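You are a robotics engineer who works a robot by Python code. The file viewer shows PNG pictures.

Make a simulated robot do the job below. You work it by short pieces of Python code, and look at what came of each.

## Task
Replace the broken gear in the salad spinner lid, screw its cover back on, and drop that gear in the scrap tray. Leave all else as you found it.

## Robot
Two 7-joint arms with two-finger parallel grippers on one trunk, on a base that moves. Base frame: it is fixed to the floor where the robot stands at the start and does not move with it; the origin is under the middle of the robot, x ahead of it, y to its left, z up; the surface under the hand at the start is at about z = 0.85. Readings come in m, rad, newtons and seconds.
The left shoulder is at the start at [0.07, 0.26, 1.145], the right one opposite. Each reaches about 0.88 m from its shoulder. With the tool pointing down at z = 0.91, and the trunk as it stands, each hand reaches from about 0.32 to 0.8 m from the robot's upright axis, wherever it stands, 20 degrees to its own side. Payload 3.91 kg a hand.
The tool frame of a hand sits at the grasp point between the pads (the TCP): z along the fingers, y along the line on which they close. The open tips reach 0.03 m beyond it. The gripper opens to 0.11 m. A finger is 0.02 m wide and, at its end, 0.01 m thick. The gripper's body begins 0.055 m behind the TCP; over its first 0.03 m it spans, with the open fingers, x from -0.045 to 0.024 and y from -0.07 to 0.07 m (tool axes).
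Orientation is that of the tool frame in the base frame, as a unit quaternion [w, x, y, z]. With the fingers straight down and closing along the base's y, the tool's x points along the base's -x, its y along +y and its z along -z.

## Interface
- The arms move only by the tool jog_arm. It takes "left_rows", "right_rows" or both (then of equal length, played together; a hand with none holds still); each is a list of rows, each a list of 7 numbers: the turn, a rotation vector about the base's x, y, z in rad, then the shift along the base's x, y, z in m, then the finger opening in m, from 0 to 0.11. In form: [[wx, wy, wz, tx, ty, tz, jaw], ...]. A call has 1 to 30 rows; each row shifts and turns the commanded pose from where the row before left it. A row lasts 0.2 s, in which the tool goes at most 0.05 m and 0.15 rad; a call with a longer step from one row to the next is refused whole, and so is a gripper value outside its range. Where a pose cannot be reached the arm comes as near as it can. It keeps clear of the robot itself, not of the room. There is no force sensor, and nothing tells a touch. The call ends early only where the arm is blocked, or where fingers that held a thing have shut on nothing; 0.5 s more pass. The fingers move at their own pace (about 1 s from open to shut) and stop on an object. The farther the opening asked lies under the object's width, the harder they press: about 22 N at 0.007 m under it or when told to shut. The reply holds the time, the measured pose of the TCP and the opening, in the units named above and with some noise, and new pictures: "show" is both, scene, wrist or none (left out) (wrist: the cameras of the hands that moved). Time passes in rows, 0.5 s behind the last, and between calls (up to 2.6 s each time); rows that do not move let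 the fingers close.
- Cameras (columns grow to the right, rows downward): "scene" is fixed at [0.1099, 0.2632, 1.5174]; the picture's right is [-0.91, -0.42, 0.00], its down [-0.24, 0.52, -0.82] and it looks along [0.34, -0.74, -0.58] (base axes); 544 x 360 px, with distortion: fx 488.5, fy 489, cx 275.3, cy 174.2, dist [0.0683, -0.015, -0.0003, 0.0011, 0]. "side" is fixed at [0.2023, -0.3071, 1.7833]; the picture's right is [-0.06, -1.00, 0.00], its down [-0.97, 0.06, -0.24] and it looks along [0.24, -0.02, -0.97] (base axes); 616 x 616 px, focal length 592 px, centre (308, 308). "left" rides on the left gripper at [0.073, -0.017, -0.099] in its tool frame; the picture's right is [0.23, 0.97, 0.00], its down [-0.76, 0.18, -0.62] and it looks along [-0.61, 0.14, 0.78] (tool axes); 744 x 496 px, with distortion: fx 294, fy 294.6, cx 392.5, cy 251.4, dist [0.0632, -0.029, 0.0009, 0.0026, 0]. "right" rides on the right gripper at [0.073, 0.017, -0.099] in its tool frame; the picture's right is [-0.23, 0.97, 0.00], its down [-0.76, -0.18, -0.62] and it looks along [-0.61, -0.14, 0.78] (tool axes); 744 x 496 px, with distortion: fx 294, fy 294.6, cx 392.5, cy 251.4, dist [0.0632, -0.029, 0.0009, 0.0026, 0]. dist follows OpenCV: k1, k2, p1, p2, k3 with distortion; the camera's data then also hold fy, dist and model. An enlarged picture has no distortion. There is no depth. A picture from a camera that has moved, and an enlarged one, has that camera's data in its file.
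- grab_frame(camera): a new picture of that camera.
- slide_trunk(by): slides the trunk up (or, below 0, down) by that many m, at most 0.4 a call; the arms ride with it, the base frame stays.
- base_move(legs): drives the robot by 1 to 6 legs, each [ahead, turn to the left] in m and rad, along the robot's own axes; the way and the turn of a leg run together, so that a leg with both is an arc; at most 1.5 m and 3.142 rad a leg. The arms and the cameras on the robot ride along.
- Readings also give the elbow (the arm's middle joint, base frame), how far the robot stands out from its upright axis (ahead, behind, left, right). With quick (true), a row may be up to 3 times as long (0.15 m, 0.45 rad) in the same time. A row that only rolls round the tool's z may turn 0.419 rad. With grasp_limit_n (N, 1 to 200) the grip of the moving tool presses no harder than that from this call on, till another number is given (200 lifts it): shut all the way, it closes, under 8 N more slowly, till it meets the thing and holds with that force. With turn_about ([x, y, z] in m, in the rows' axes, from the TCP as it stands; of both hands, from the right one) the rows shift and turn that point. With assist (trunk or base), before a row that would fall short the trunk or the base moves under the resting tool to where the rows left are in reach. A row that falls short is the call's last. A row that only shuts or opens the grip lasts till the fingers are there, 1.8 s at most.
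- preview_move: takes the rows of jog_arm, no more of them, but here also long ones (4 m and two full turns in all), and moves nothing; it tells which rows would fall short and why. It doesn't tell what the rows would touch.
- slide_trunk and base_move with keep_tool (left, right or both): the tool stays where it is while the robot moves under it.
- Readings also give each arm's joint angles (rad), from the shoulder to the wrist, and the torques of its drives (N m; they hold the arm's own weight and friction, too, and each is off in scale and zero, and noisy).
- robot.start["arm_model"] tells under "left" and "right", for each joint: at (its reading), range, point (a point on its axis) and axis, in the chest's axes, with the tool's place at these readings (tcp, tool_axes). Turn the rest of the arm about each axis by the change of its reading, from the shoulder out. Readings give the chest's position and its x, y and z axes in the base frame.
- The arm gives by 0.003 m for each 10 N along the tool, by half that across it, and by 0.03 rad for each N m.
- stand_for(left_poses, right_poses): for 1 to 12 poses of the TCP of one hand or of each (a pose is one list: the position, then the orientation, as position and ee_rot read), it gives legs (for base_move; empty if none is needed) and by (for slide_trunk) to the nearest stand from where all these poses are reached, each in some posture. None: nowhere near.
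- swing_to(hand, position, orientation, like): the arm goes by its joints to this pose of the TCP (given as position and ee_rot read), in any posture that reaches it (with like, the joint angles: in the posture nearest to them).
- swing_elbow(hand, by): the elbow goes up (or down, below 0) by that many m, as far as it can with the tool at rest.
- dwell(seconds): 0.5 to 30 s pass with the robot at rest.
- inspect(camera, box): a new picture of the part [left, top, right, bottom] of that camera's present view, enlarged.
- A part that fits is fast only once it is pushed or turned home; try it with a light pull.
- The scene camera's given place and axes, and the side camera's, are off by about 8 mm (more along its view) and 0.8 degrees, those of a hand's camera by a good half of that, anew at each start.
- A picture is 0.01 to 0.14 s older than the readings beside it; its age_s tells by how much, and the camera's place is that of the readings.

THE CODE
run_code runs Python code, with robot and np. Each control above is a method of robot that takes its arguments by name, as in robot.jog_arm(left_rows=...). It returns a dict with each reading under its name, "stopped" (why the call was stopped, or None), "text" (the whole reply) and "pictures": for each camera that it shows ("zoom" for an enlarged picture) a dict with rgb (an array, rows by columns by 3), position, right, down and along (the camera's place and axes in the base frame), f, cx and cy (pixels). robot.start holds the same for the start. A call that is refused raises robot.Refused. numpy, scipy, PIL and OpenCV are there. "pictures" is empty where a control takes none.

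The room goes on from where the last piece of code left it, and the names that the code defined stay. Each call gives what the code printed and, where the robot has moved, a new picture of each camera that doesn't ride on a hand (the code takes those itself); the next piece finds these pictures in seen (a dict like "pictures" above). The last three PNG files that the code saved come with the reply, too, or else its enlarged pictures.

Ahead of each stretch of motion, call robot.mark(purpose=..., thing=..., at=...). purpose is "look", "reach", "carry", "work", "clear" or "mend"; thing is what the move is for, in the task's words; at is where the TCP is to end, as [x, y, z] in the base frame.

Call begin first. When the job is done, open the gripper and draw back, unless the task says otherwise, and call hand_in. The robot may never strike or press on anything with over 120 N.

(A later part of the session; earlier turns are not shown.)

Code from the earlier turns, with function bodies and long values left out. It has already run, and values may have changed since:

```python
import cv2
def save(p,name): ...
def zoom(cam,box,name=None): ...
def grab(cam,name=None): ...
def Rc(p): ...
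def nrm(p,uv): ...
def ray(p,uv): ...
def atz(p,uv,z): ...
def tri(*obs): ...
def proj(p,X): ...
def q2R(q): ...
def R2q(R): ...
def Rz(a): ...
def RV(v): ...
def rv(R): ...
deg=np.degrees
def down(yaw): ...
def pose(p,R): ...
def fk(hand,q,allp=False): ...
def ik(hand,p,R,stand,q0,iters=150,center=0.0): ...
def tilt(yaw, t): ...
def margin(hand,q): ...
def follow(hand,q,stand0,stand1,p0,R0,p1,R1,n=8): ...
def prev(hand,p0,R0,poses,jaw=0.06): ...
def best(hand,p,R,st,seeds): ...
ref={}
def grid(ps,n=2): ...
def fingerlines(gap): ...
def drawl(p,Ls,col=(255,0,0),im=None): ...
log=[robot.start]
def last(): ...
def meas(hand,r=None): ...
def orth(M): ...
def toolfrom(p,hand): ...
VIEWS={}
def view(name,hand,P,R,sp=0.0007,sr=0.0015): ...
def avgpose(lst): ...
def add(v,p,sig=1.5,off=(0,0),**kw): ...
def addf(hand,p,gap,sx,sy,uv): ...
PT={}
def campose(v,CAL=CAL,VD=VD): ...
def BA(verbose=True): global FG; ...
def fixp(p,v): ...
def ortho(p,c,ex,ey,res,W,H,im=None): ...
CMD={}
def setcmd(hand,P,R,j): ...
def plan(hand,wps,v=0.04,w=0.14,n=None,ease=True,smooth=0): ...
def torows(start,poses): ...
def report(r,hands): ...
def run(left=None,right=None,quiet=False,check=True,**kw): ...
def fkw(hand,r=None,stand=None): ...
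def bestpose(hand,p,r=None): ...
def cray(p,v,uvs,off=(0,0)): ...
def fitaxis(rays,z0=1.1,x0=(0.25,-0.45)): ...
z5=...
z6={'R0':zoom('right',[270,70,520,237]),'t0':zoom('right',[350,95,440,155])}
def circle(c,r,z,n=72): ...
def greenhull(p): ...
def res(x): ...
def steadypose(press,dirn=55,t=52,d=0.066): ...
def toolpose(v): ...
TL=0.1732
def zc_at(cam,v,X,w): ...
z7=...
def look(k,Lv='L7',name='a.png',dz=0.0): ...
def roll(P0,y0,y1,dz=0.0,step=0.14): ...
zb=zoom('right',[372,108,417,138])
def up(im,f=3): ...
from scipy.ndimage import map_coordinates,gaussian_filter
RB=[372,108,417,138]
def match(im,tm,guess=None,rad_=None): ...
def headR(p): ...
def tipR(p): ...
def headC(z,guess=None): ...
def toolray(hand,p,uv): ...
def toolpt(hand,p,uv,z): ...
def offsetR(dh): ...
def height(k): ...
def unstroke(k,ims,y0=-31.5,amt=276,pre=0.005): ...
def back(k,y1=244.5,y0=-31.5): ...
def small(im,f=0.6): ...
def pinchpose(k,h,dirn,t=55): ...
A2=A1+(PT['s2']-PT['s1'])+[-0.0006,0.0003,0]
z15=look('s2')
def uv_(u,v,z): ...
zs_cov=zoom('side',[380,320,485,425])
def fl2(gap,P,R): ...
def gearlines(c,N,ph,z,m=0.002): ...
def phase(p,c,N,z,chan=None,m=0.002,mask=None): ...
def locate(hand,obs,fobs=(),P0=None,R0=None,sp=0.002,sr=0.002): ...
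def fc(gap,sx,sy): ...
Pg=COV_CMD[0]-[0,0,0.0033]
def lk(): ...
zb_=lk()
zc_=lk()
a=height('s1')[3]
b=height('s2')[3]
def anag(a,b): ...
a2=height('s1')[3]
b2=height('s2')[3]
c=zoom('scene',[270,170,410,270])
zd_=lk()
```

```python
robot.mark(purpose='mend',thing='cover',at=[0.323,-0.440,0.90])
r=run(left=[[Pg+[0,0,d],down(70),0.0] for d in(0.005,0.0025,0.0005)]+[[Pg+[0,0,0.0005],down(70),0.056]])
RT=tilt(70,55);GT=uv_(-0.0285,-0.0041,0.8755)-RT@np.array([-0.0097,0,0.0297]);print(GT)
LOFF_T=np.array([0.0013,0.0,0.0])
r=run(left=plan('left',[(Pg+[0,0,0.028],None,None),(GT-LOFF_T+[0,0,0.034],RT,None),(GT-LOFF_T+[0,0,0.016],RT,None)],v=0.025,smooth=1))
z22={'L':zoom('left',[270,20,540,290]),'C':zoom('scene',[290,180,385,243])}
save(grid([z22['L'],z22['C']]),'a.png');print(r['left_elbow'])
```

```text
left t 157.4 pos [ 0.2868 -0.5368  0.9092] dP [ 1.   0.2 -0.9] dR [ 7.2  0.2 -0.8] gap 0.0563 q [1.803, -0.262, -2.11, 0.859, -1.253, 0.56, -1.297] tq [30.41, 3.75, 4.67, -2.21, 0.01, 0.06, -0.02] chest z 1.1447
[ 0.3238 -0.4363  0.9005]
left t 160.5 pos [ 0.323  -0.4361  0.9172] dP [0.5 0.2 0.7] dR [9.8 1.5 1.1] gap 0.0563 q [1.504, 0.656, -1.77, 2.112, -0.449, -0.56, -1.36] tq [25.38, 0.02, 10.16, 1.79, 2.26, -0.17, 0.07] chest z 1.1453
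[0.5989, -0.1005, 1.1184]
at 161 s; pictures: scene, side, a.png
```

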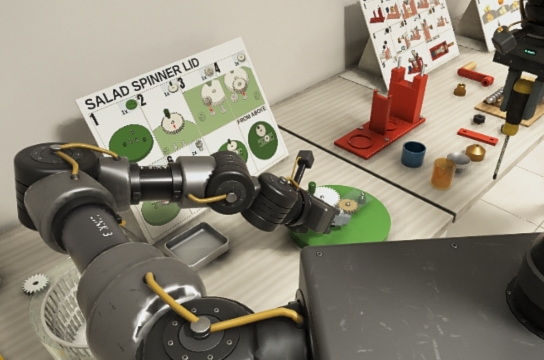

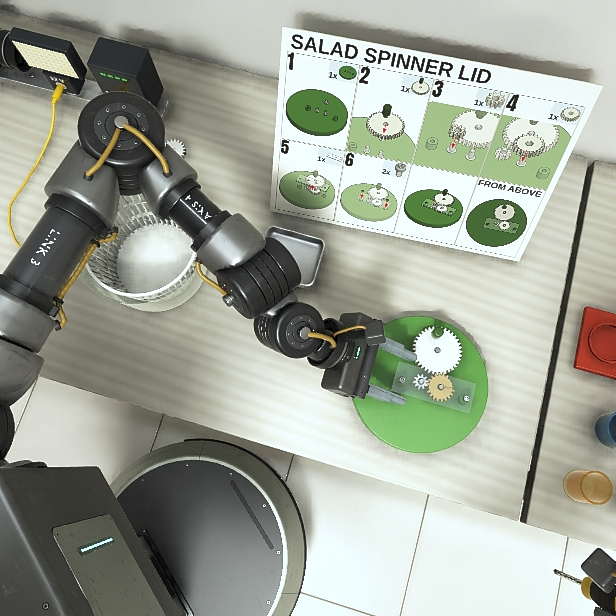

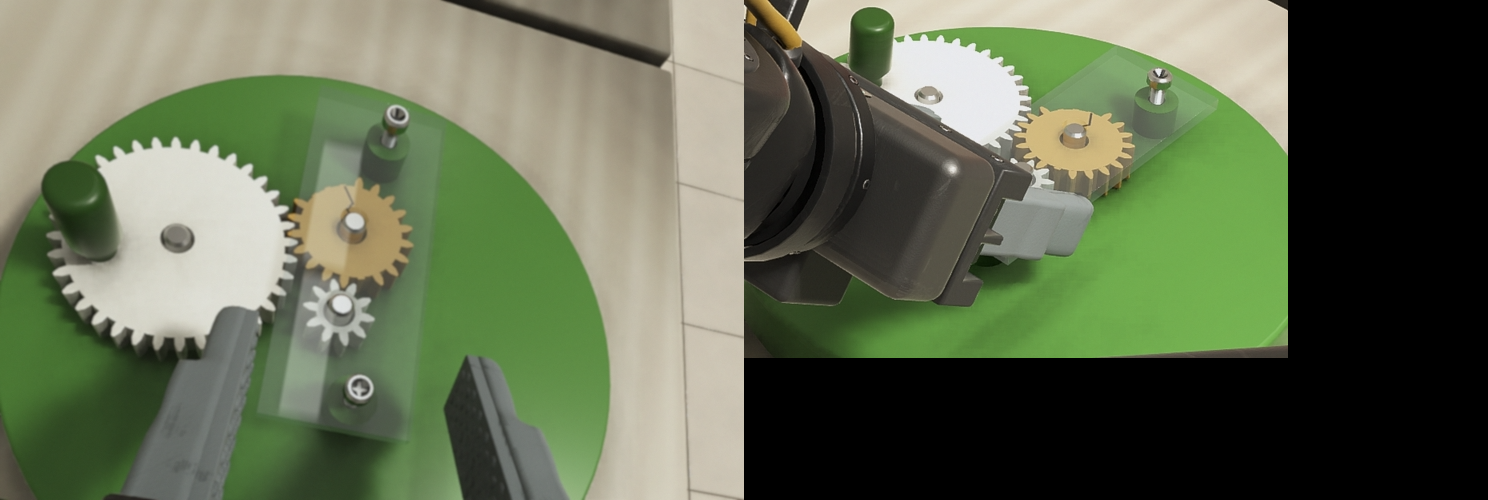

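```python
PT0={k:v.copy() for k,v in PT.items()}
LIDK=('s1','s2','pinS','pinM','pinB','c1','c2','c3','c4')
def edge(im):
    g=gaussian_filter(im.astype(np.float32),(1.0,1.0,0));return np.sqrt(np.sqrt((np.gradient(g,axis=0)**2+np.gradient(g,axis=1)**2).sum(2)))
def track(p0,p1,X,w,rad_=25):
    u=proj(p0,X);x,y=int(round(u[0])),int(round(u[1]));g=proj(p1,X)
    m,s=match(edge(p1['rgb']),edge(p0['rgb'])[y-w:y+w+1,x-w:x+w+1],(g[0]-w,g[1]-w),(rad_,rad_))
    return atz(p1,m+w+(u-[x,y]),X[2]),s
def lidfit(keys=(('pinS',45),('pinM',45),('pinB',30)),apply=True):
    p1=fixp(zoom('side',[380,320,485,425]),'side');p0=fixp(zs_cov,'side');A=[];B=[]
    for k,w in keys:
        X,s=track(p0,p1,PT0[k],w);print(k,np.round((X-PT0[k])*1e3,2),round(s,2));A.append(PT0[k][:2]);B.append(X[:2])
    A=np.array(A);B=np.array(B);a=(A-A.mean(0))@[1,1j];b=(B-B.mean(0))@[1,1j];th=np.angle((b*a.conj()).sum());print('turn',deg(th))
    if apply:
        for k in LIDK: PT[k]=Rz(th)@(PT0[k]-np.r_[A.mean(0),0])+np.r_[B.mean(0),0]
    return p1
p1=lidfit()
for k in('c2','c3','c4'):print(k,track(fixp(zs_cov,'side'),p1,PT0[k],20)[0]-PT0[k])
P,R=locate('left',[(z22['L'],(355,221),PT['pinM']),(z22['L'],(342,304),PT['pinS']),(z22['L'],(176,236),PT['pinB']),(z22['L'],(360,388),PT['s1']+[0,0,0.003]),(z22['L'],(396,114),PT['s2']+[0,0,0.003])])
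print(P-GT,rv(R@RT.T))
save(drawl(p1,fl2(0.0563,P,R)),'a.png')
```

```text
pinS [-0.12 -0.52  0.  ] 0.97
pinM [-0.07 -0.54  0.  ] 0.98
pinB [-0.09 -0.47  0.  ] 0.97
turn 0.06981637812787882
c2 [ 0.0063 -0.0024  0.    ]
c3 [-0.     -0.0005  0.    ]
c4 [-0.0001 -0.0006  0.    ]
locate d [-0.43 -0.07 -0.09 -0.12 -0.1  -0.7 ] res [-0.7  0.6 -0.7  0.6  0.4 -0.9 -0.2 -0.3  1.6 -0.1]
[-0.0017 -0.0001  0.0159] [0.0097 0.0014 0.0004]
at 161 s; pictures: a.png
```

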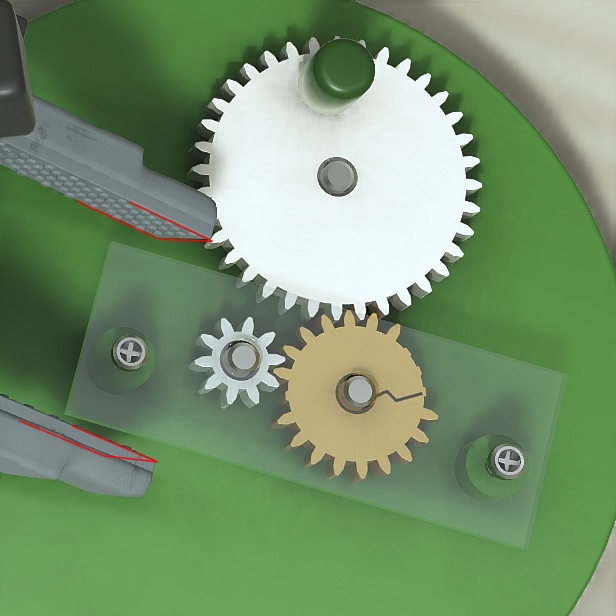

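```python
LOFF_T=P-CMD['left'][0]
GT=uv_(-0.0285,-0.0040,0.8755)-RT@np.array([-0.0097,0,0.0297]);Pt=GT-LOFF_T
r=run(left=plan('left',[(Pt,None,None)],v=0.007)+[[Pt,RT,0.0]])
z23={'L':zoom('left',[270,20,540,290]),'C':zoom('scene',[290,180,385,243])}
print(height('s2')[:3])
robot.mark(purpose='mend',thing='second cover screw',at=[float(x) for x in A2])
Pu=A2+[0,-0.0005,0.0055+0.005]
rp=plan('right',[([0.2,-0.57,1.12],down(210),None),(Pu+[0,0,0.015],down(190),None),(Pu,down(180),None)],smooth=1)
r=run(left=[[Pt+[0,0,d],RT,0.0] for d in(0.001,0.0025,0.004,0.005,0.006)],right=rp+roll(Pu,180,-31.5,step=0.41))
z24={'L':zoom('left',[270,20,540,290]),'C':zoom('scene',[290,180,385,243])}
h,dx,sc,z=height('s2');print(h,dx,sc)
e,s,t,p=offsetR(Pu[2]-A2[2]-h+0.0037);print(e,s,t)
save(grid([anag(z23['L'],z24['L']),z24['C'],p,z]),'a.png')
```

```text
left t 162.7 pos [ 0.3255 -0.4363  0.8998] dP [ 1.3  0.5 -0.8] dR [ 6.6  1.4 -0.1] gap 0.0456 q [1.459, 0.663, -1.773, 2.091, -0.405, -0.562, -1.424] tq [24.4, 0.85, 10.1, 2.25, 2.35, -0.15, -0.02] chest z 1.1453
(np.float64(0.0034988020986879338), np.float64(0.6591409420237029), 0.8207852244377136)
left t 167.4 pos [ 0.3259 -0.4362  0.9053] dP [ 1.7  0.6 -1.3] dR [ 9.9 -1.7  1.4] gap 0.0456 q [1.475, 0.66, -1.77, 2.096, -0.428, -0.56, -1.398] tq [26.21, 0.85, 11.75, 2.65, 3.19, -0.34, 0.02] chest z 1.1451
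right t 167.4 pos [ 0.2799 -0.5449  1.0768] dP [-1.1 -0.6  0.1] dR [-1.9  0.5 -1.3] gap 0.029 q [2.142, -0.208, -2.241, 0.909, -1.312, 0.913, 2.115] tq [19.43, 4.26, 0.1, -3.16, 0.1, 0.03, -0.32] chest z 1.1451
0.004862511924253667 0.37906384324211384 0.8318977355957031
[ 0.0002 -0.0002  0.    ] 0.07174905485079203 [356. 262.]
at 167 s; pictures: scene, side, a.png
```

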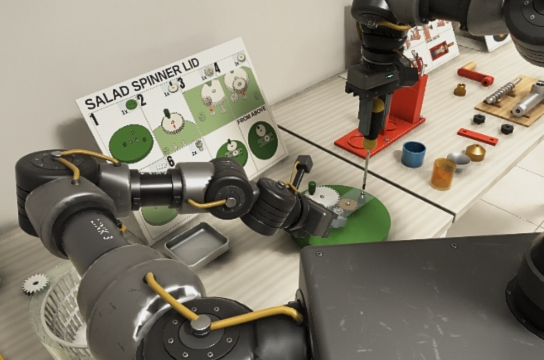

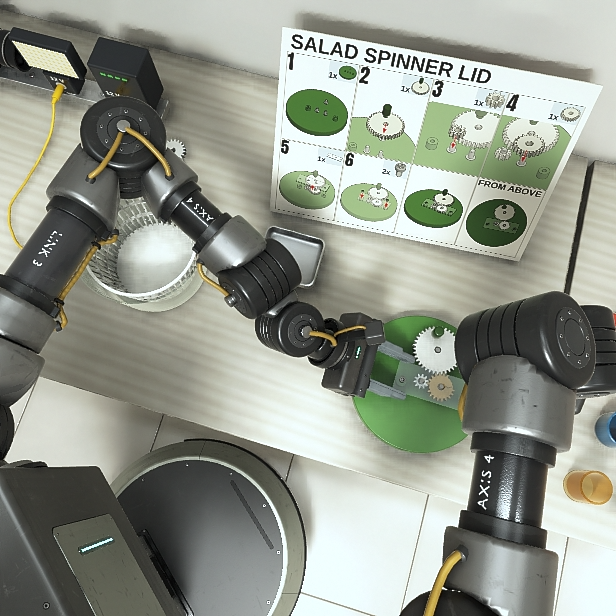

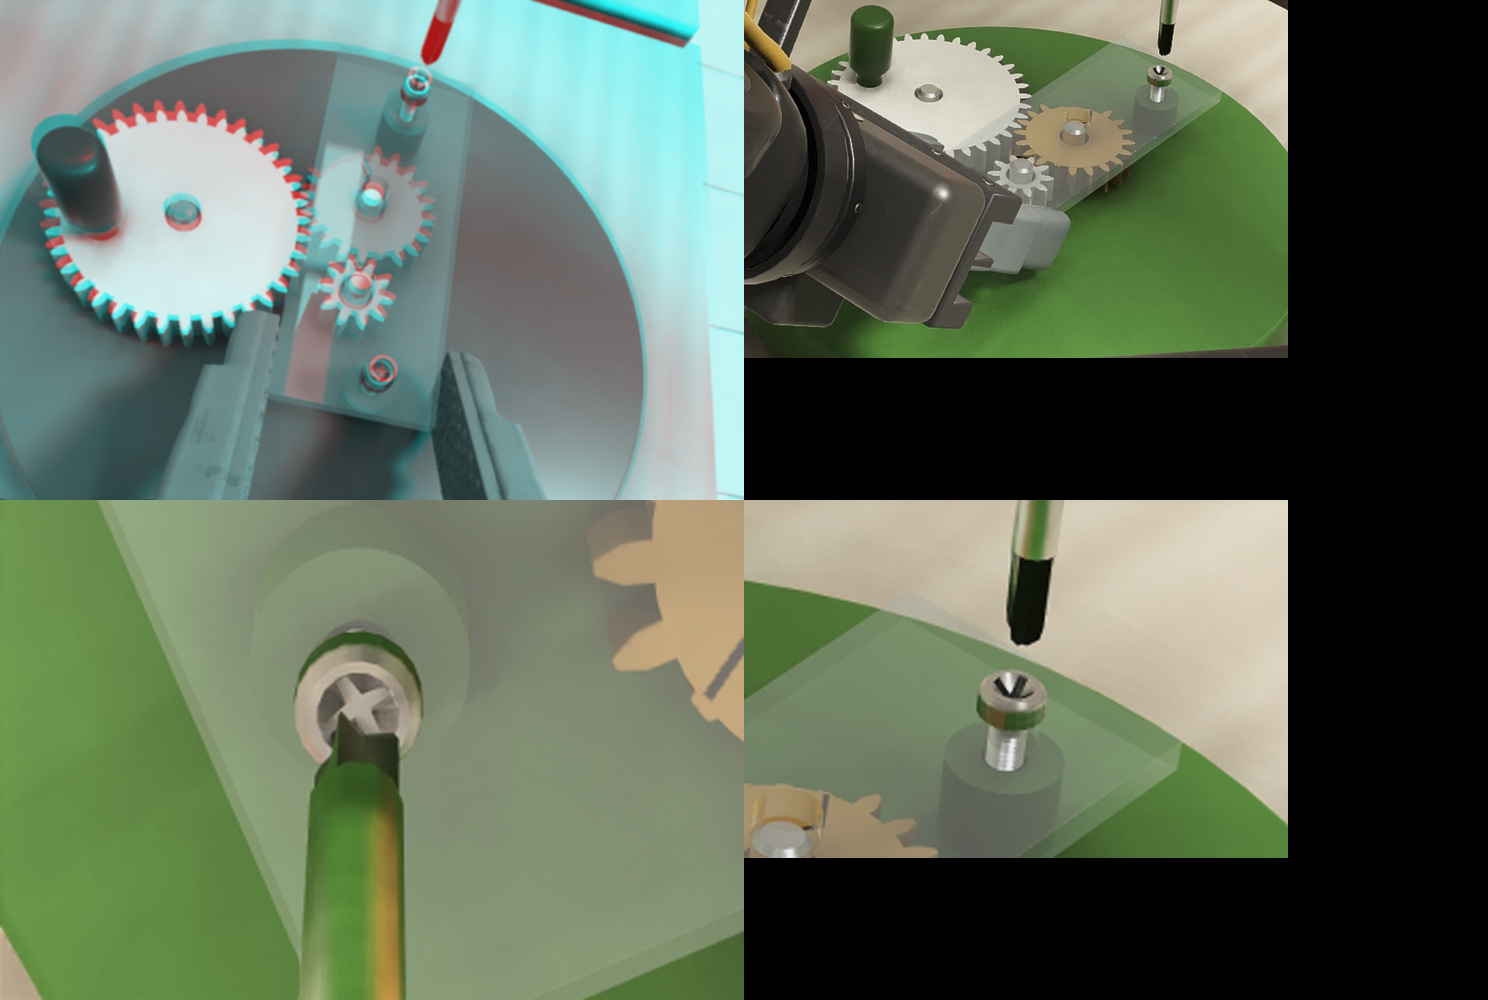

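```python
xy=CMD['right'][0][:2]+e[:2];Pz=lambda d:np.r_[xy,A2[2]+d]
rp=[[Pz(0.005),down(-31.5),0.],[Pz(0.002),down(-31.5),0.],[Pz(-0.001),down(-31.5),0.]]+roll(Pz(-0.001),-31.5,8.5)+roll(Pz(-0.001),8.5,154.5,dz=0.0018)
lp=[[Pt+[0,0,0.006+0.001*max(0,i-8)/(len(rp)-9)],RT,0.0] for i in range(len(rp))]
r=run(left=lp,right=rp)
h,dx,sc,z=height('s2');print(h,dx,sc)
save(grid([z,zoom('left',[385,30,475,100]),zoom('right',RB)]),'a.png')
```

```text
time: 172.3
left_position: [0.3255, -0.4368, 0.9076]
left_ee_rot: [-0.375, -0.513, 0.726, -0.262]
left_finger_gap: 0.0462
left_joint angles: [1.48, 0.66, -1.768, 2.101, -0.436, -0.564, -1.386]
left_joint torques: [25.29, 0.07, 10.14, 1.84, 2.53, -0.01, -0.03]
left_elbow: [0.5994, -0.0983, 1.1077]
right_position: [0.2799, -0.5447, 1.067]
right_ee_rot: [-0.002, 0.876, -0.483, -0.001]
right_finger_gap: 0.0
right_joint angles: [2.203, -0.199, -2.382, 1.058, -1.012, 0.981, -0.333]
right_joint torques: [18.69, 4.11, -0.34, -4.58, 0.1, -0.02, -0.3]
right_elbow: [0.0493, -0.4081, 1.3414]
left joints allow a turn about the tool's z of: [1.571, -4.363]
right joints allow a turn about the tool's z of: [3.665, -2.793]
trunk travel left (down, up): [-0.655, 0.285]
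robot x, y, heading: [-0.0022, -0.0018, -1.05]
stands out: [0.713, 0.284, 0.539, 0.327]
chest position: [0.0001, 0.0005, 1.1455]
chest axes: [[0.5001, -0.866, -0.0003], [0.866, 0.5001, 0.0], [0.0001, -0.0003, 1.0]]
stopped in row 23 (right hand): the held thing left the tool; the commanded pose is now the measured one
Traceback (most recent call last):
  File "code68", line 5, in <module>
    r=run(left=lp,right=rp)
  File "code19", line 43, in run
    print(r['text']);raise RuntimeError('stopped: '+str(r['stopped']))
                     ^^^^^^^^^^^^^^^^^^^^^^^^^^^^^^^^^^^^^^^^^^^^^^^^^
RuntimeError: stopped: stopped in row 23 (right hand): the held thing left the tool; the commanded pose is now the measured one
at 172 s; pictures: scene, side
```

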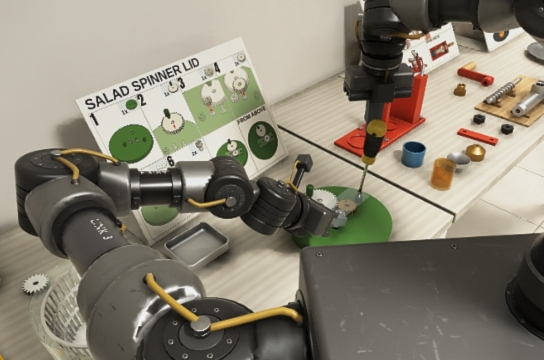

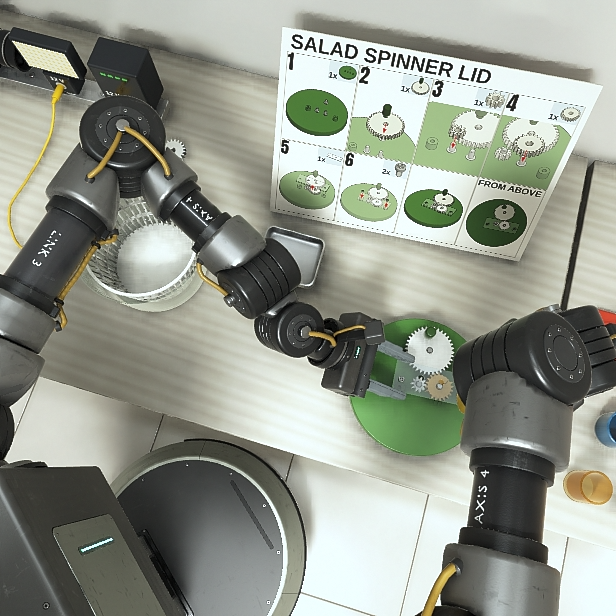

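```python
z25={'C':zoom('scene',[310,80,440,230]),'R':grab('right'),'L':grab('left'),'C2':zoom('scene',[320,175,390,221])}
save(grid([up(z25['C']['rgb'],1.36),z25['R'],z25['L'],up(z25['C2']['rgb'],1.36)]),'a.png')
```

```text
at 172 s; pictures: a.png
```

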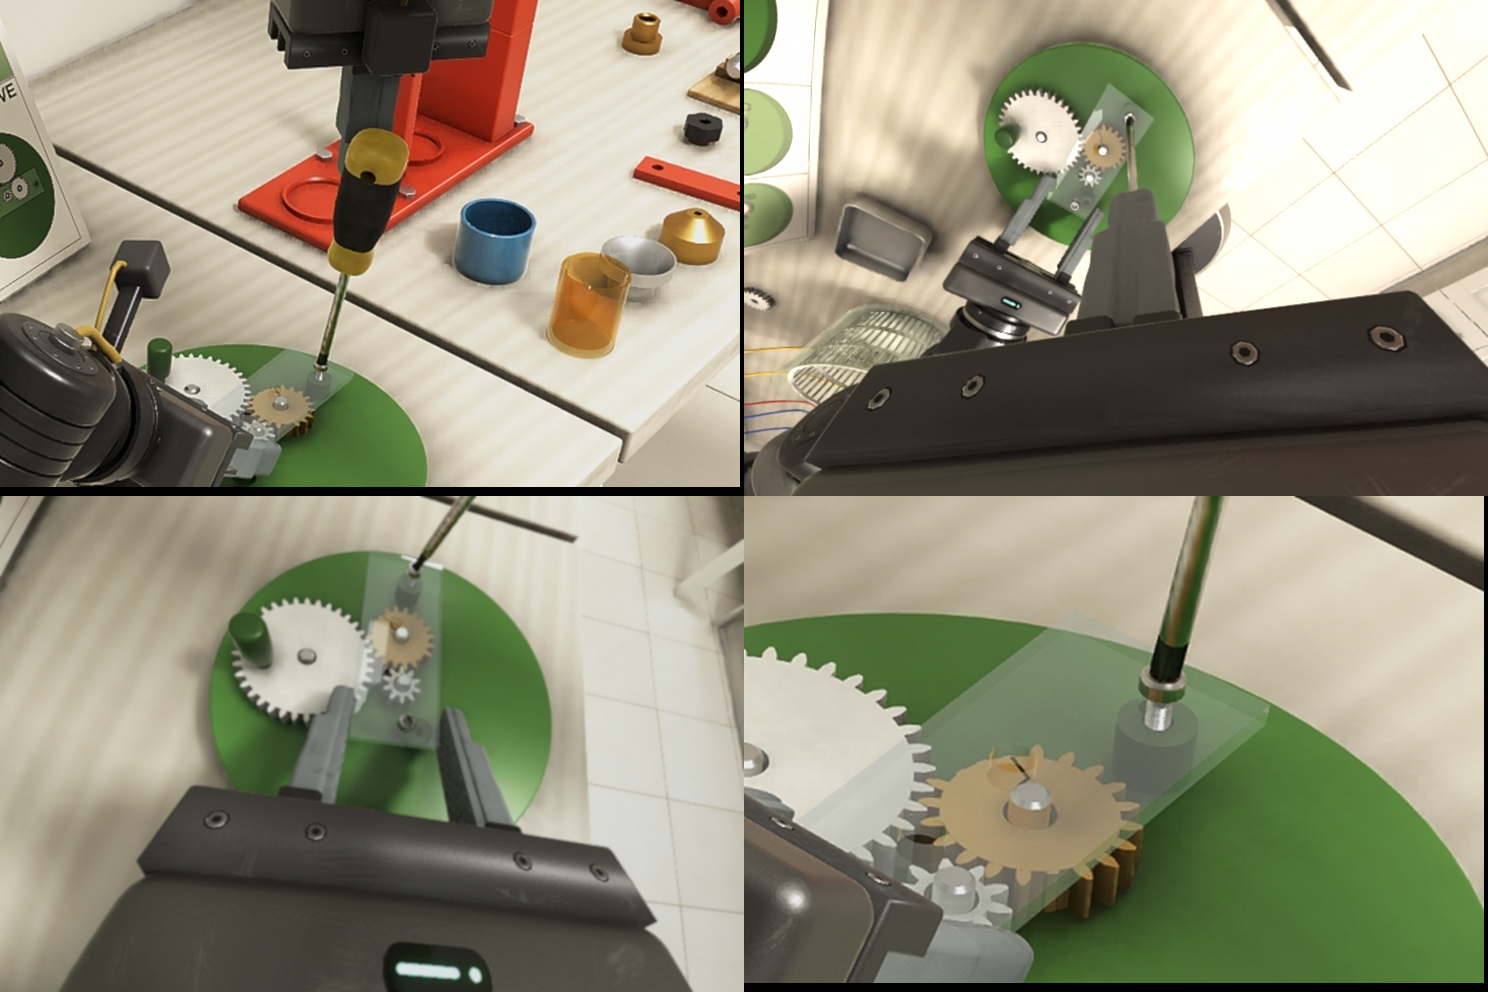

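```python
rs=log[-1]
setcmd('left',*meas('left',rs),0.0);setcmd('right',*meas('right',rs),0.0)
z26={'C':zoom('scene',[345,112,405,165]),'C3':zoom('scene',[335,155,395,205]),'R':zoom('right',[320,100,460,215]),'L':zoom('left',[370,0,520,150]),'S':zoom('side',[380,320,485,425])}
a=grab('scene');
save(grid([up(z26['C']['rgb'],1.0),z26['C3'],z26['R'],z26['L']]),'a.png')
save(grid([up(anag(seen['scene'],a)[80:230,320:440],4),z26['S']]),'b.png')
```

```text
at 172 s; pictures: a.png, b.png
```

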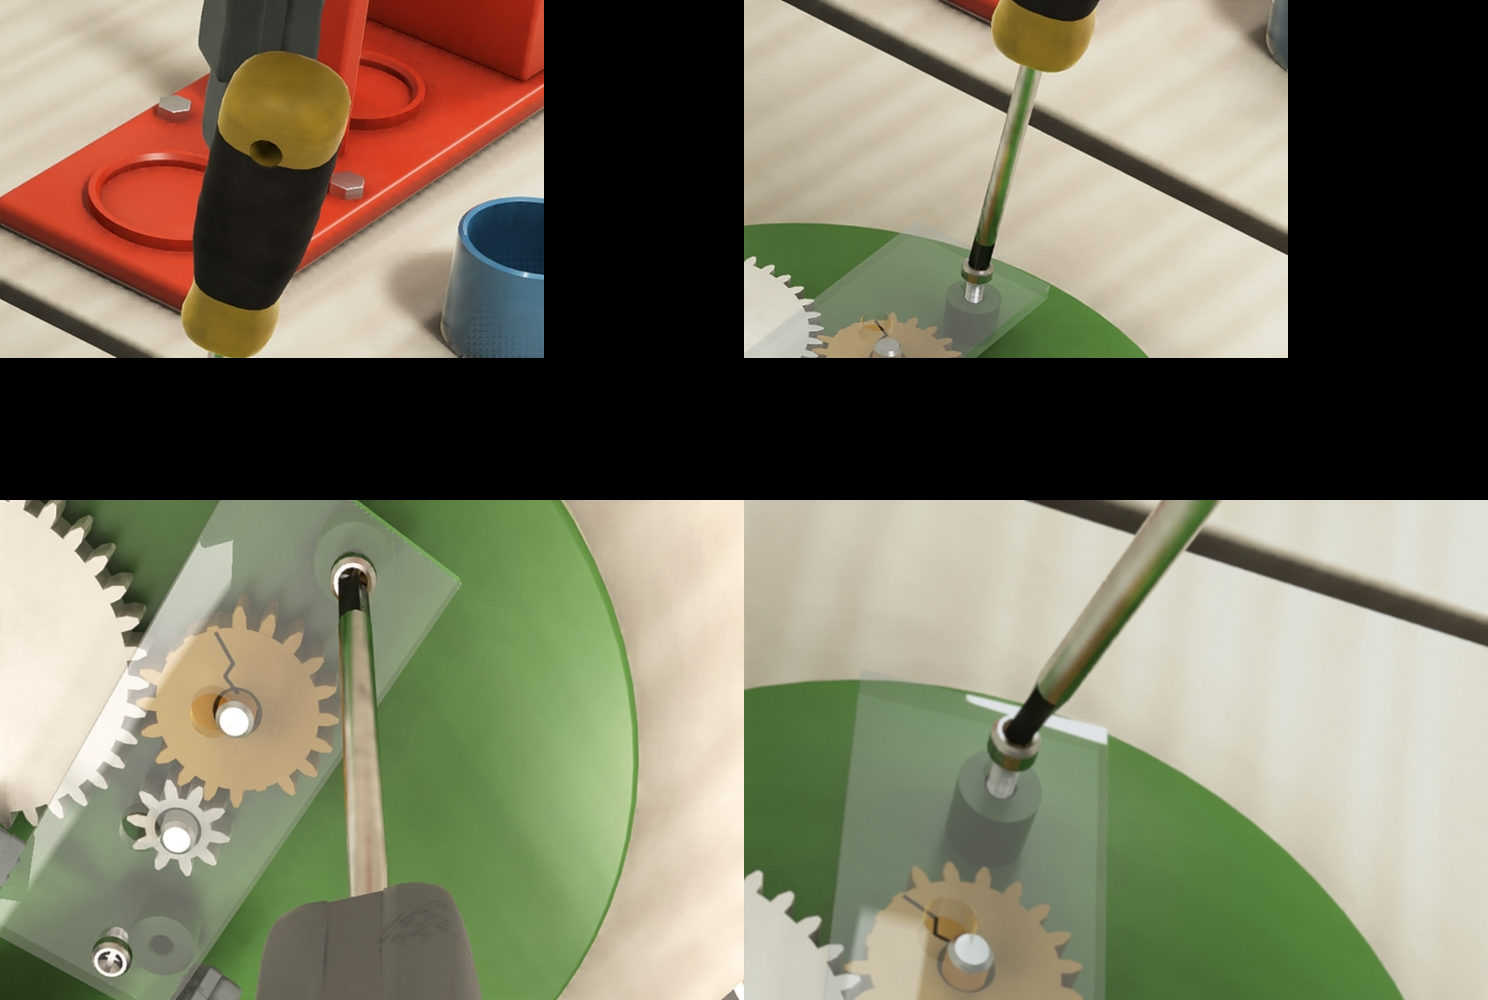

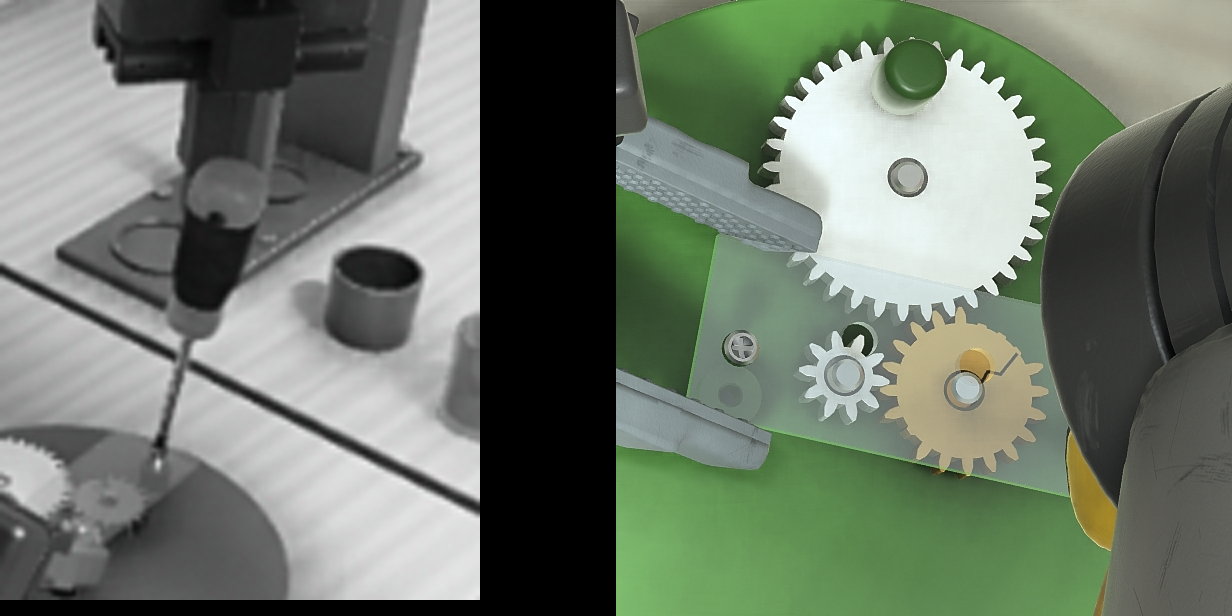

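```python
view('Rx','right',*avgpose([meas('right',rs),toolfrom(z26['R'],'right')]));view('Lx','left',*avgpose([meas('left',rs),toolfrom(z26['L'],'left')]))
hd=tri((fixp(z26['C3'],'scene'),(977-744,268)),(fixp(z26['R'],'Rx'),(353,82)),(fixp(z26['L'],'Lx'),(1017-744,234)));print(hd)
rays=[cray(z26['C3'],'scene',[(982,250)],(744,0)),cray(z26['C3'],'scene',[(1031,72)],(744,0)),cray(z26['C'],'scene',[(219,133),(340,150)]),cray(z26['C'],'scene',[(182,312),(278,330)]),
cray(z26['R'],'Rx',[(354,612)],(0,500)),cray(z26['R'],'Rx',[(368,885)],(0,500)),cray(z26['L'],'Lx',[(1052,692)],(744,500)),cray(z26['L'],'Lx',[(1190,503)],(744,500))]
x,f=fitaxis(rays,z0=0.8965,x0=(0.28,-0.545));print(x,f)
a=np.array([x[2],x[3],1]);a/=np.linalg.norm(a);print('tilt',deg(np.arccos(a[2])),'dir',deg(np.arctan2(a[1],a[0])))
tipw=np.array([x[0],x[1],0.8965])-a*0.0035
o,d=cray(z26['C'],'scene',[(266,152)])
ts=np.linspace(0.7,1.0,3001);X=o+ts[:,None]*d;rel=X-tipw;al=rel@a;pe=rel-al[:,None]*a;i=np.argmax(np.linalg.norm(pe,axis=1)<0.0148);print('hole along',al[i],'dir',deg(np.arctan2(pe[i][1],pe[i][0])))
P,R=VIEWS['Rx'][1:3];print('yaw',deg(np.arctan2(-R[1,0],-R[0,0])))
for s in(0.1,0.143,0.173,0.2):print(s,R.T@(tipw+a*s-P))
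```

```text
(array([ 0.2875, -0.5452,  0.8958]), array([0.0008, 0.0003, 0.0009]))
[ 0.2876 -0.5454 -0.1467  0.2545] [ 0.3401  0.1279  0.0415  0.2436  0.1879  0.4458  0.063  -0.2761]
tilt 16.370295789066738 dir 119.95072863398268
hole along 0.19218545003380438 dir 85.6899183071624
yaw 122.29088212753145
0.1 [-0.0228 -0.0066  0.0775]
0.143 [-0.035  -0.0072  0.0363]
0.173 [-0.0435 -0.0076  0.0075]
0.2 [-0.0512 -0.0079 -0.0184]
at 172 s; pictures: none, as the robot has not moved
```

```python
setcmd('right',*VIEWS['Rx'][1:3],0.0)
w=np.cross([0,0,1.],a);w=w/np.linalg.norm(w)*np.arccos(a[2]);RG=RV(w)@down(168);PG=tipw+a*TL
robot.mark(purpose='mend',thing='screwdriver',at=[float(x) for x in PG])
st=[CMD['right'][0],CMD['right'][1],0.085]
r=run(right=[st])
r=run(right=plan('right',[(PG,RG,None)],v=0.01,w=0.1));report(r,['left'])
z27={'C':zoom('scene',[340,100,420,175]),'R':zoom('right',[270,70,520,237]),'Rt':zoom('right',RB),'L':zoom('left',[370,0,520,150])}
save(grid([up(z27['C']['rgb'],1.36),anag(z5['R'],z27['R']),z27['Rt'],anag(z26['L'],z27['L'])]),'a.png')
```

```text
right t 173.8 pos [ 0.2815 -0.5437  1.066 ] dP [ 0.9  1.2 -0.6] dR [-0.1  3.5  3.9] gap 0.0852 q [2.201, -0.201, -2.382, 1.056, -1.012, 0.983, -0.332] tq [18.69, 4.63, -0.24, -3.9, 0.11, -0.1, -0.33] chest z 1.1456
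right t 176.3 pos [ 0.2642 -0.503   1.0586] dP [ 0.5  1.  -0.7] dR [ 0.7 -1.5 -4.9] gap 0.0852 q [2.346, -0.068, -2.239, 1.6, -0.857, 0.466, -0.733] tq [16.6, 5.09, 1.03, -3.57, 0.16, -0.33, -0.29] chest z 1.145
left t 176.3 pos [ 0.3257 -0.4368  0.9073] dP [ 0.2  0.  -0.3] dR [-1.   1.5 -0.5] gap 0.0462 q [1.48, 0.661, -1.766, 2.101, -0.435, -0.562, -1.388] tq [25.41, 0.41, 10.05, 2.04, 2.52, 0.03, 0.02] chest z 1.145
at 176 s; pictures: scene, side, a.png
```

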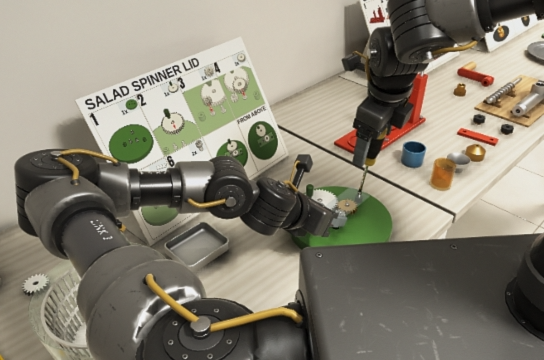

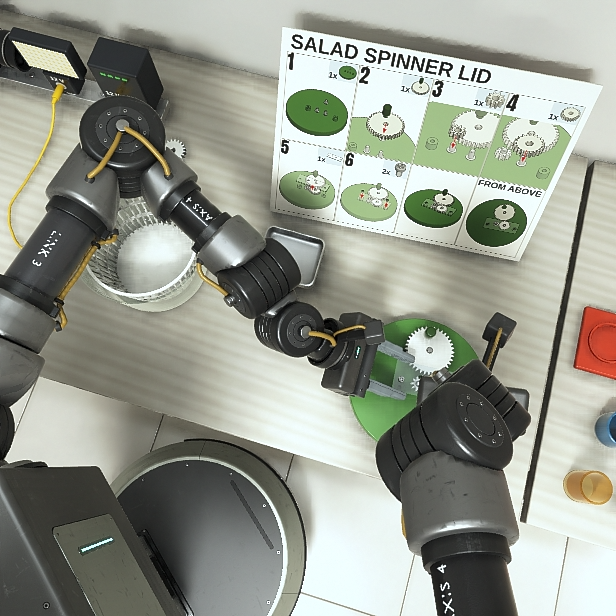

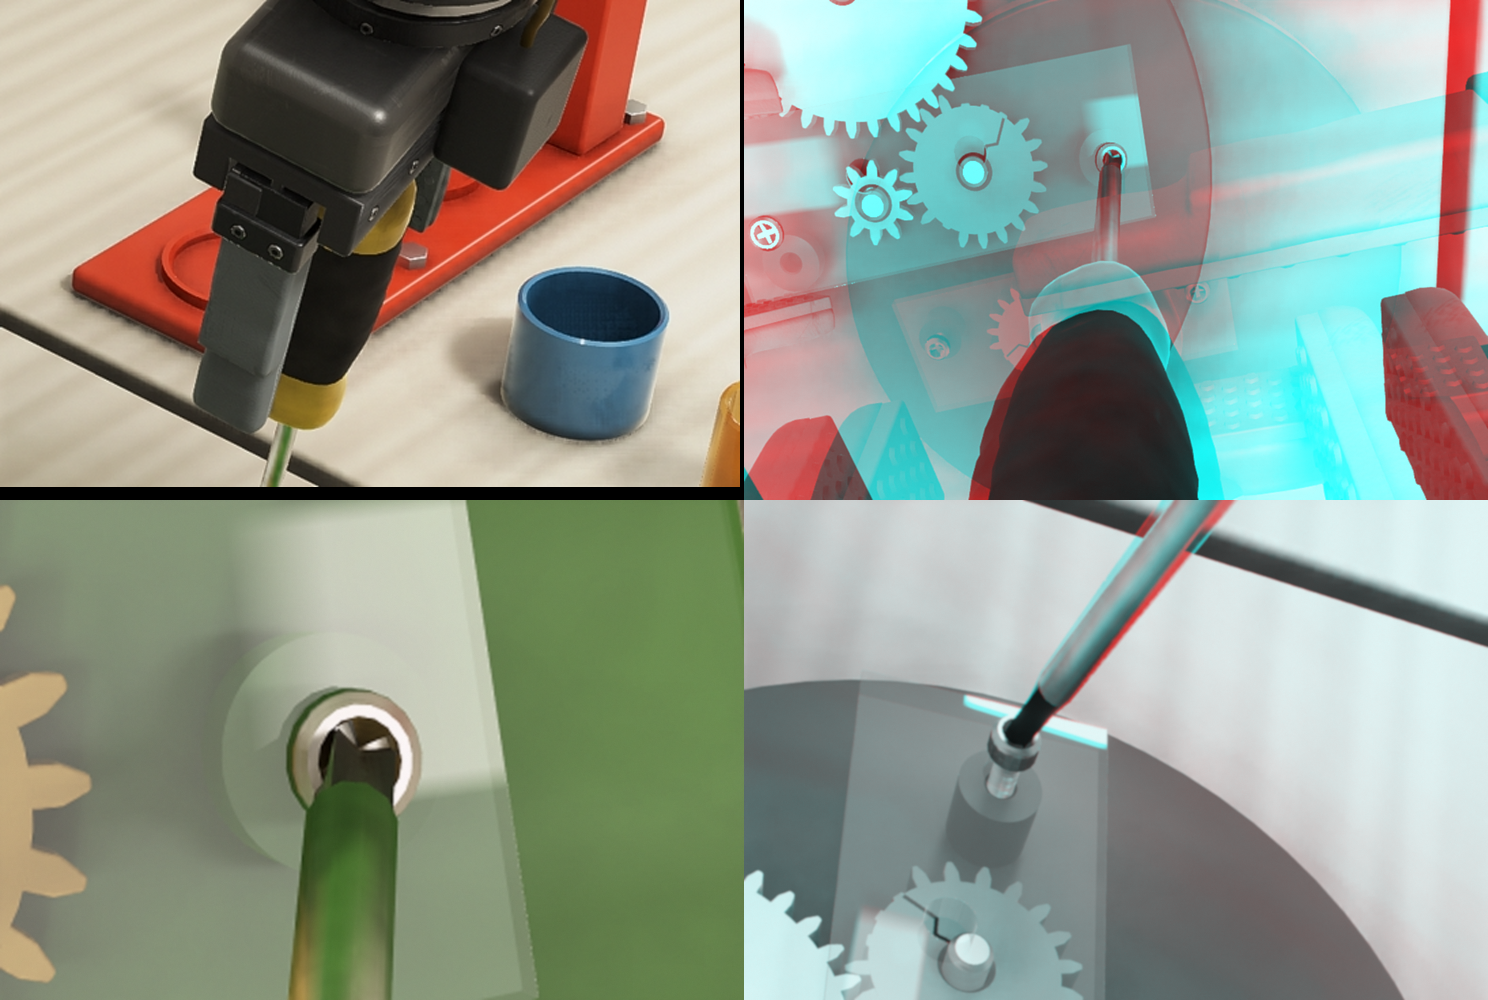

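```python
z27['C3']=zoom('scene',[335,155,395,205])
save(grid([z27['C'],z27['C3'],z27['R'],z27['L']]),'a.png')
save(grid([anag(z26['C3'],z27['C3'])]),'b.png')
```

```text
at 176 s; pictures: a.png, b.png
```

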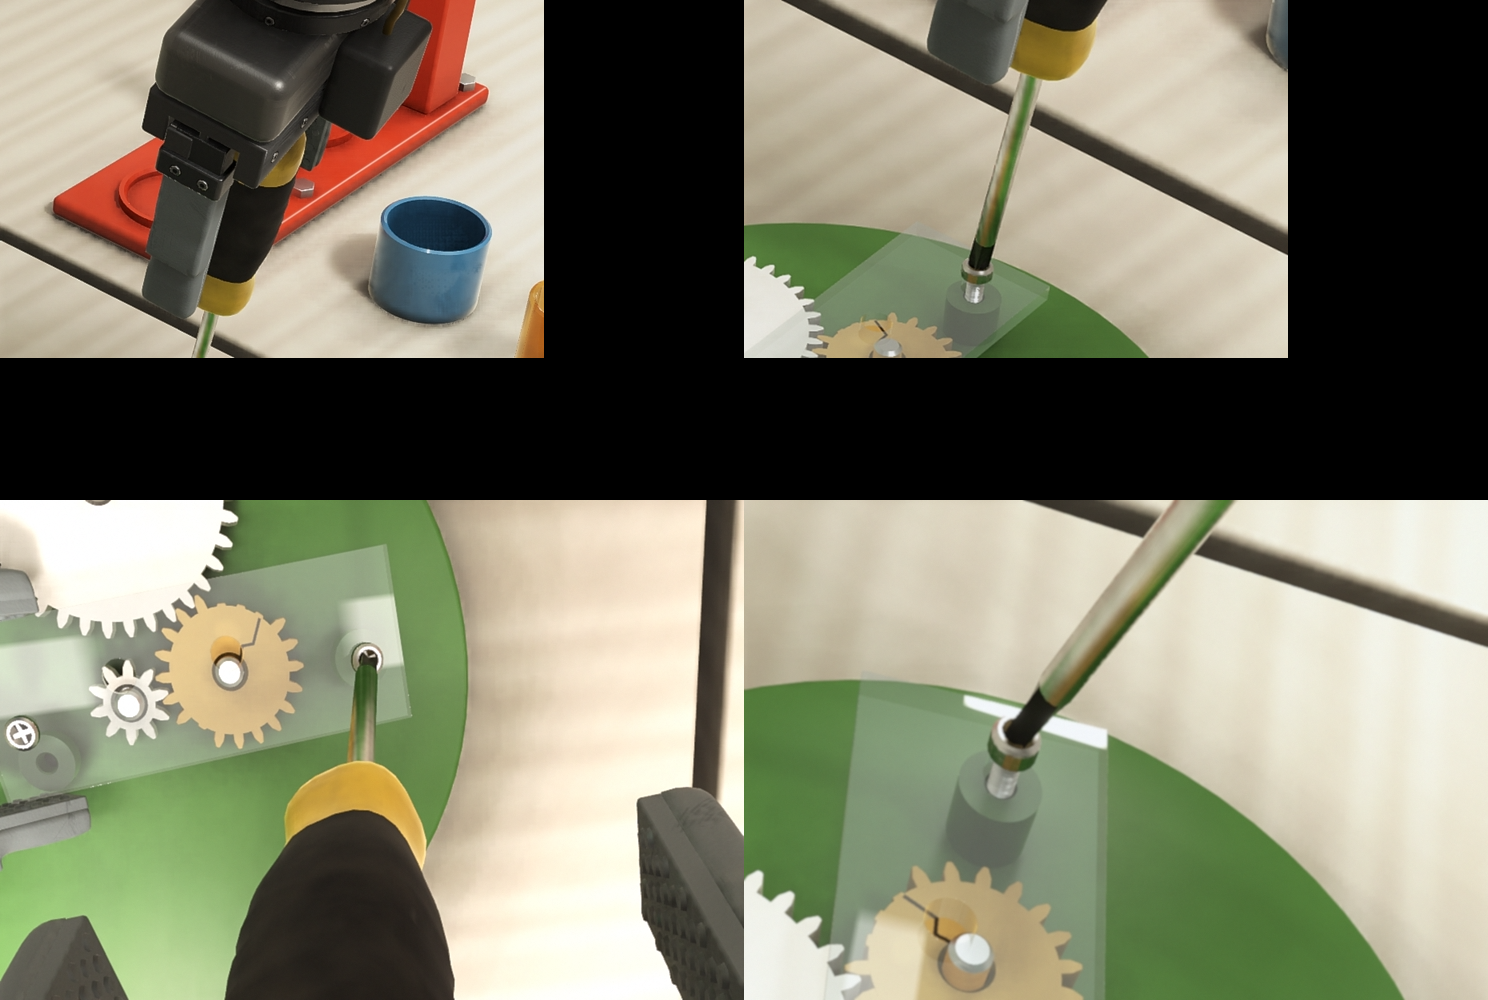

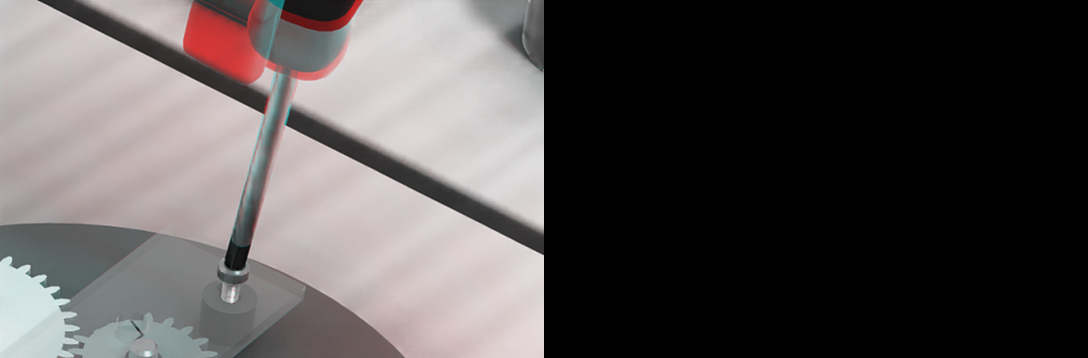

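```python
view('Ry','right',*avgpose([meas('right'),toolfrom(z27['R'],'right'),(PG,RG)]))
rays=[cray(z27['C3'],'scene',[(982,250)],(744,0)),cray(z27['C3'],'scene',[(1031,80)],(744,0)),
cray(z27['Rt'],'Ry',[(352,325)]),cray(z27['R'],'Ry',[(362,758)],(0,500)),cray(z27['R'],'Ry',[(227,990),(455,990)],(0,500)),cray(z27['L'],'Lx',[(1055,694)],(744,500)),cray(z27['L'],'Lx',[(1201,503)],(744,500))]
x2,f=fitaxis(rays,z0=0.8965,x0=(0.28,-0.545));print(x2,f)
a2=np.array([x2[2],x2[3],1]);a2/=np.linalg.norm(a2);print('tilt',deg(np.arccos(a2[2])),'dir',deg(np.arctan2(a2[1],a2[0])))
tip2=np.array([x2[0],x2[1],0.8965])-a2*0.0035;P,R=VIEWS['Ry'][1:3]
for s in(0,0.015,0.122,0.173,0.2):print(s,R.T@(tip2+a2*s-P))
print('k',toolpt('right',z27['Rt'],(352,283),0.1576)-toolpt('right',zb,(353.5,262),0.1576))
print('collar',toolpt('right',z27['R'],(357,310),0.05)-toolpt('right',z6['R'],(366,298),0.05))
```

```text
[ 0.2874 -0.5454 -0.152   0.283 ] [ 0.0912  0.3281  0.3037 -0.172   0.1989  0.159  -0.504 ]
tilt 17.805653235642783 dir 118.23723208730858
0 [-0.0007  0.0002  0.1728]
0.015 [-0.0009 -0.0001  0.1578]
0.122 [-0.0019 -0.0026  0.0508]
0.173 [-0.0024 -0.0038 -0.0001]
0.2 [-0.0027 -0.0044 -0.0271]
k [-0.0013 -0.0004  0.    ]
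collar [-0.0018 -0.002   0.    ]
at 176 s; pictures: none, as the robot has not moved
```

```python
PG2=PG+RG@[-0.0026,-0.0045,0];RG2=RG@RV([-0.026,0.0092,0])
r=run(right=[[PG2,RG2,0.05],[PG2,RG2,0.05],[PG2,RG2,0.0]]);report(r,['left'])
z28={'C':zoom('scene',[335,155,395,205]),'R':zoom('right',[270,70,520,237]),'Rt':zoom('right',RB),'L':zoom('left',[370,0,520,150])}
save(grid([up(z28['C']['rgb'],1.36),z28['R'],z28['Rt'],z28['L']]),'a.png');print(tipR(z28['Rt']))
```

```text
right t 177.9 pos [ 0.2622 -0.4993  1.059 ] dP [-0.  -0.1  1.1] dR [-5.2  0.2  1.5] gap 0.0293 q [2.356, -0.072, -2.231, 1.637, -0.864, 0.428, -0.707] tq [15.54, 4.1, 1.47, -3.44, 0.09, -0.3, -0.3] chest z 1.145
left t 177.9 pos [ 0.3256 -0.4368  0.9073] dP [ 0.1  0.  -0.3] dR [-1.   1.5 -0.5] gap 0.0462 q [1.48, 0.661, -1.766, 2.101, -0.435, -0.562, -1.388] tq [24.03, 0.36, 10.32, 1.8, 2.5, -0.01, -0.02] chest z 1.145
[341.5 255. ]
at 178 s; pictures: scene, side, a.png
```

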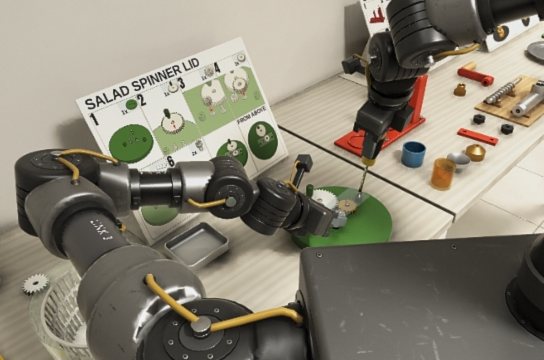

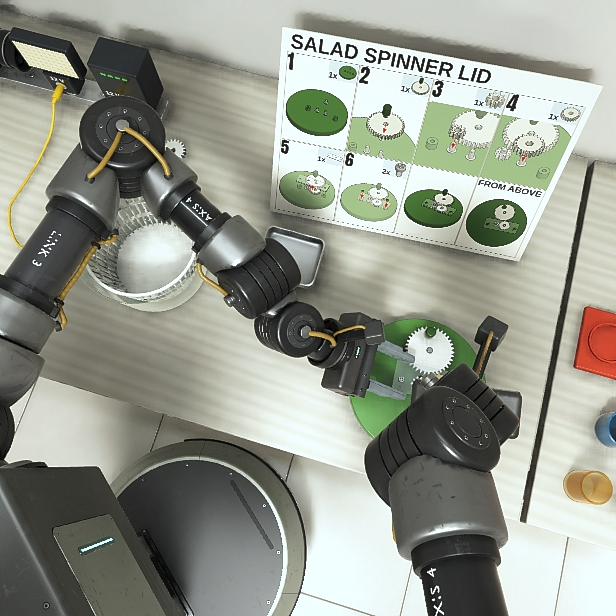

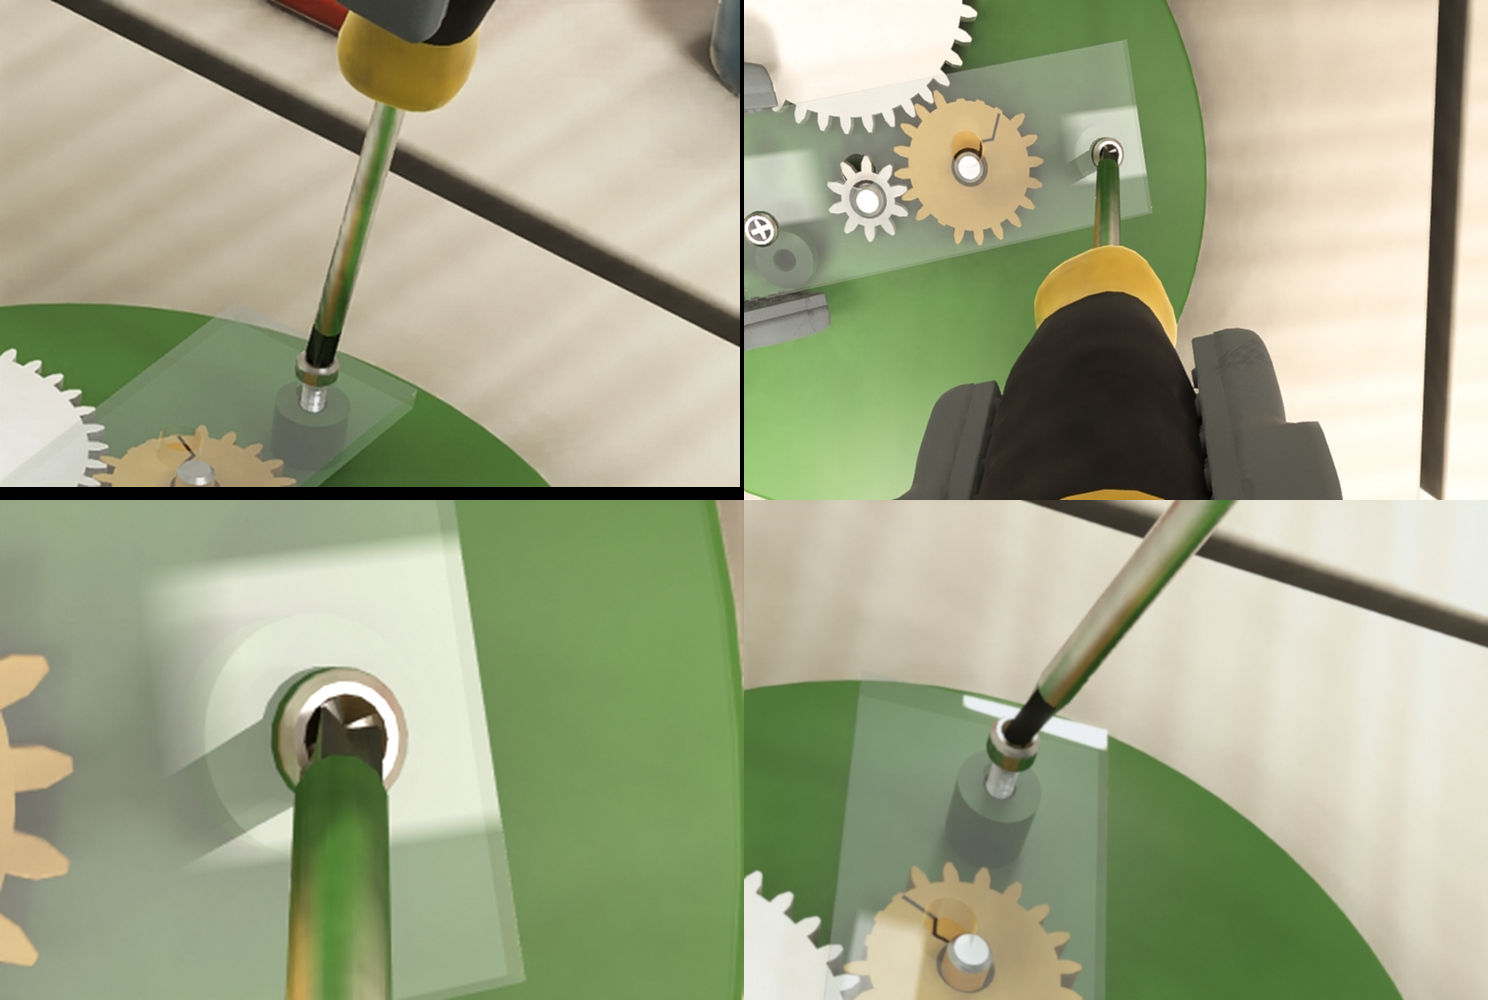

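```python
S2N=np.array([0.2875,-0.5453,0.892])
def s2pics(): return [zc_at('scene','scene',S2N,24),zc_at('left','Lx',S2N,70)]
pa=s2pics()
r=run(right=[[PG2-RG2[:,2]*d,RG2,0.] for d in(0.0015,0.003)])
pb=s2pics()
save(grid([up(pa[0]['rgb'],1.36),pa[1],up(pb[0]['rgb'],1.36),pb[1]]),'a.png');print(tipR(zoom('right',RB)))
```

```text
right t 178.8 pos [ 0.262  -0.498   1.0609] dP [0.2 0.4 0.2] dR [-6.6  4.1 -1.1] gap 0.0293 q [2.36, -0.077, -2.229, 1.635, -0.867, 0.431, -0.707] tq [16.77, 4.38, 1.82, -4.13, 0.23, -0.29, -0.28] chest z 1.145
[342. 255.]
at 179 s; pictures: scene, side, a.png
```

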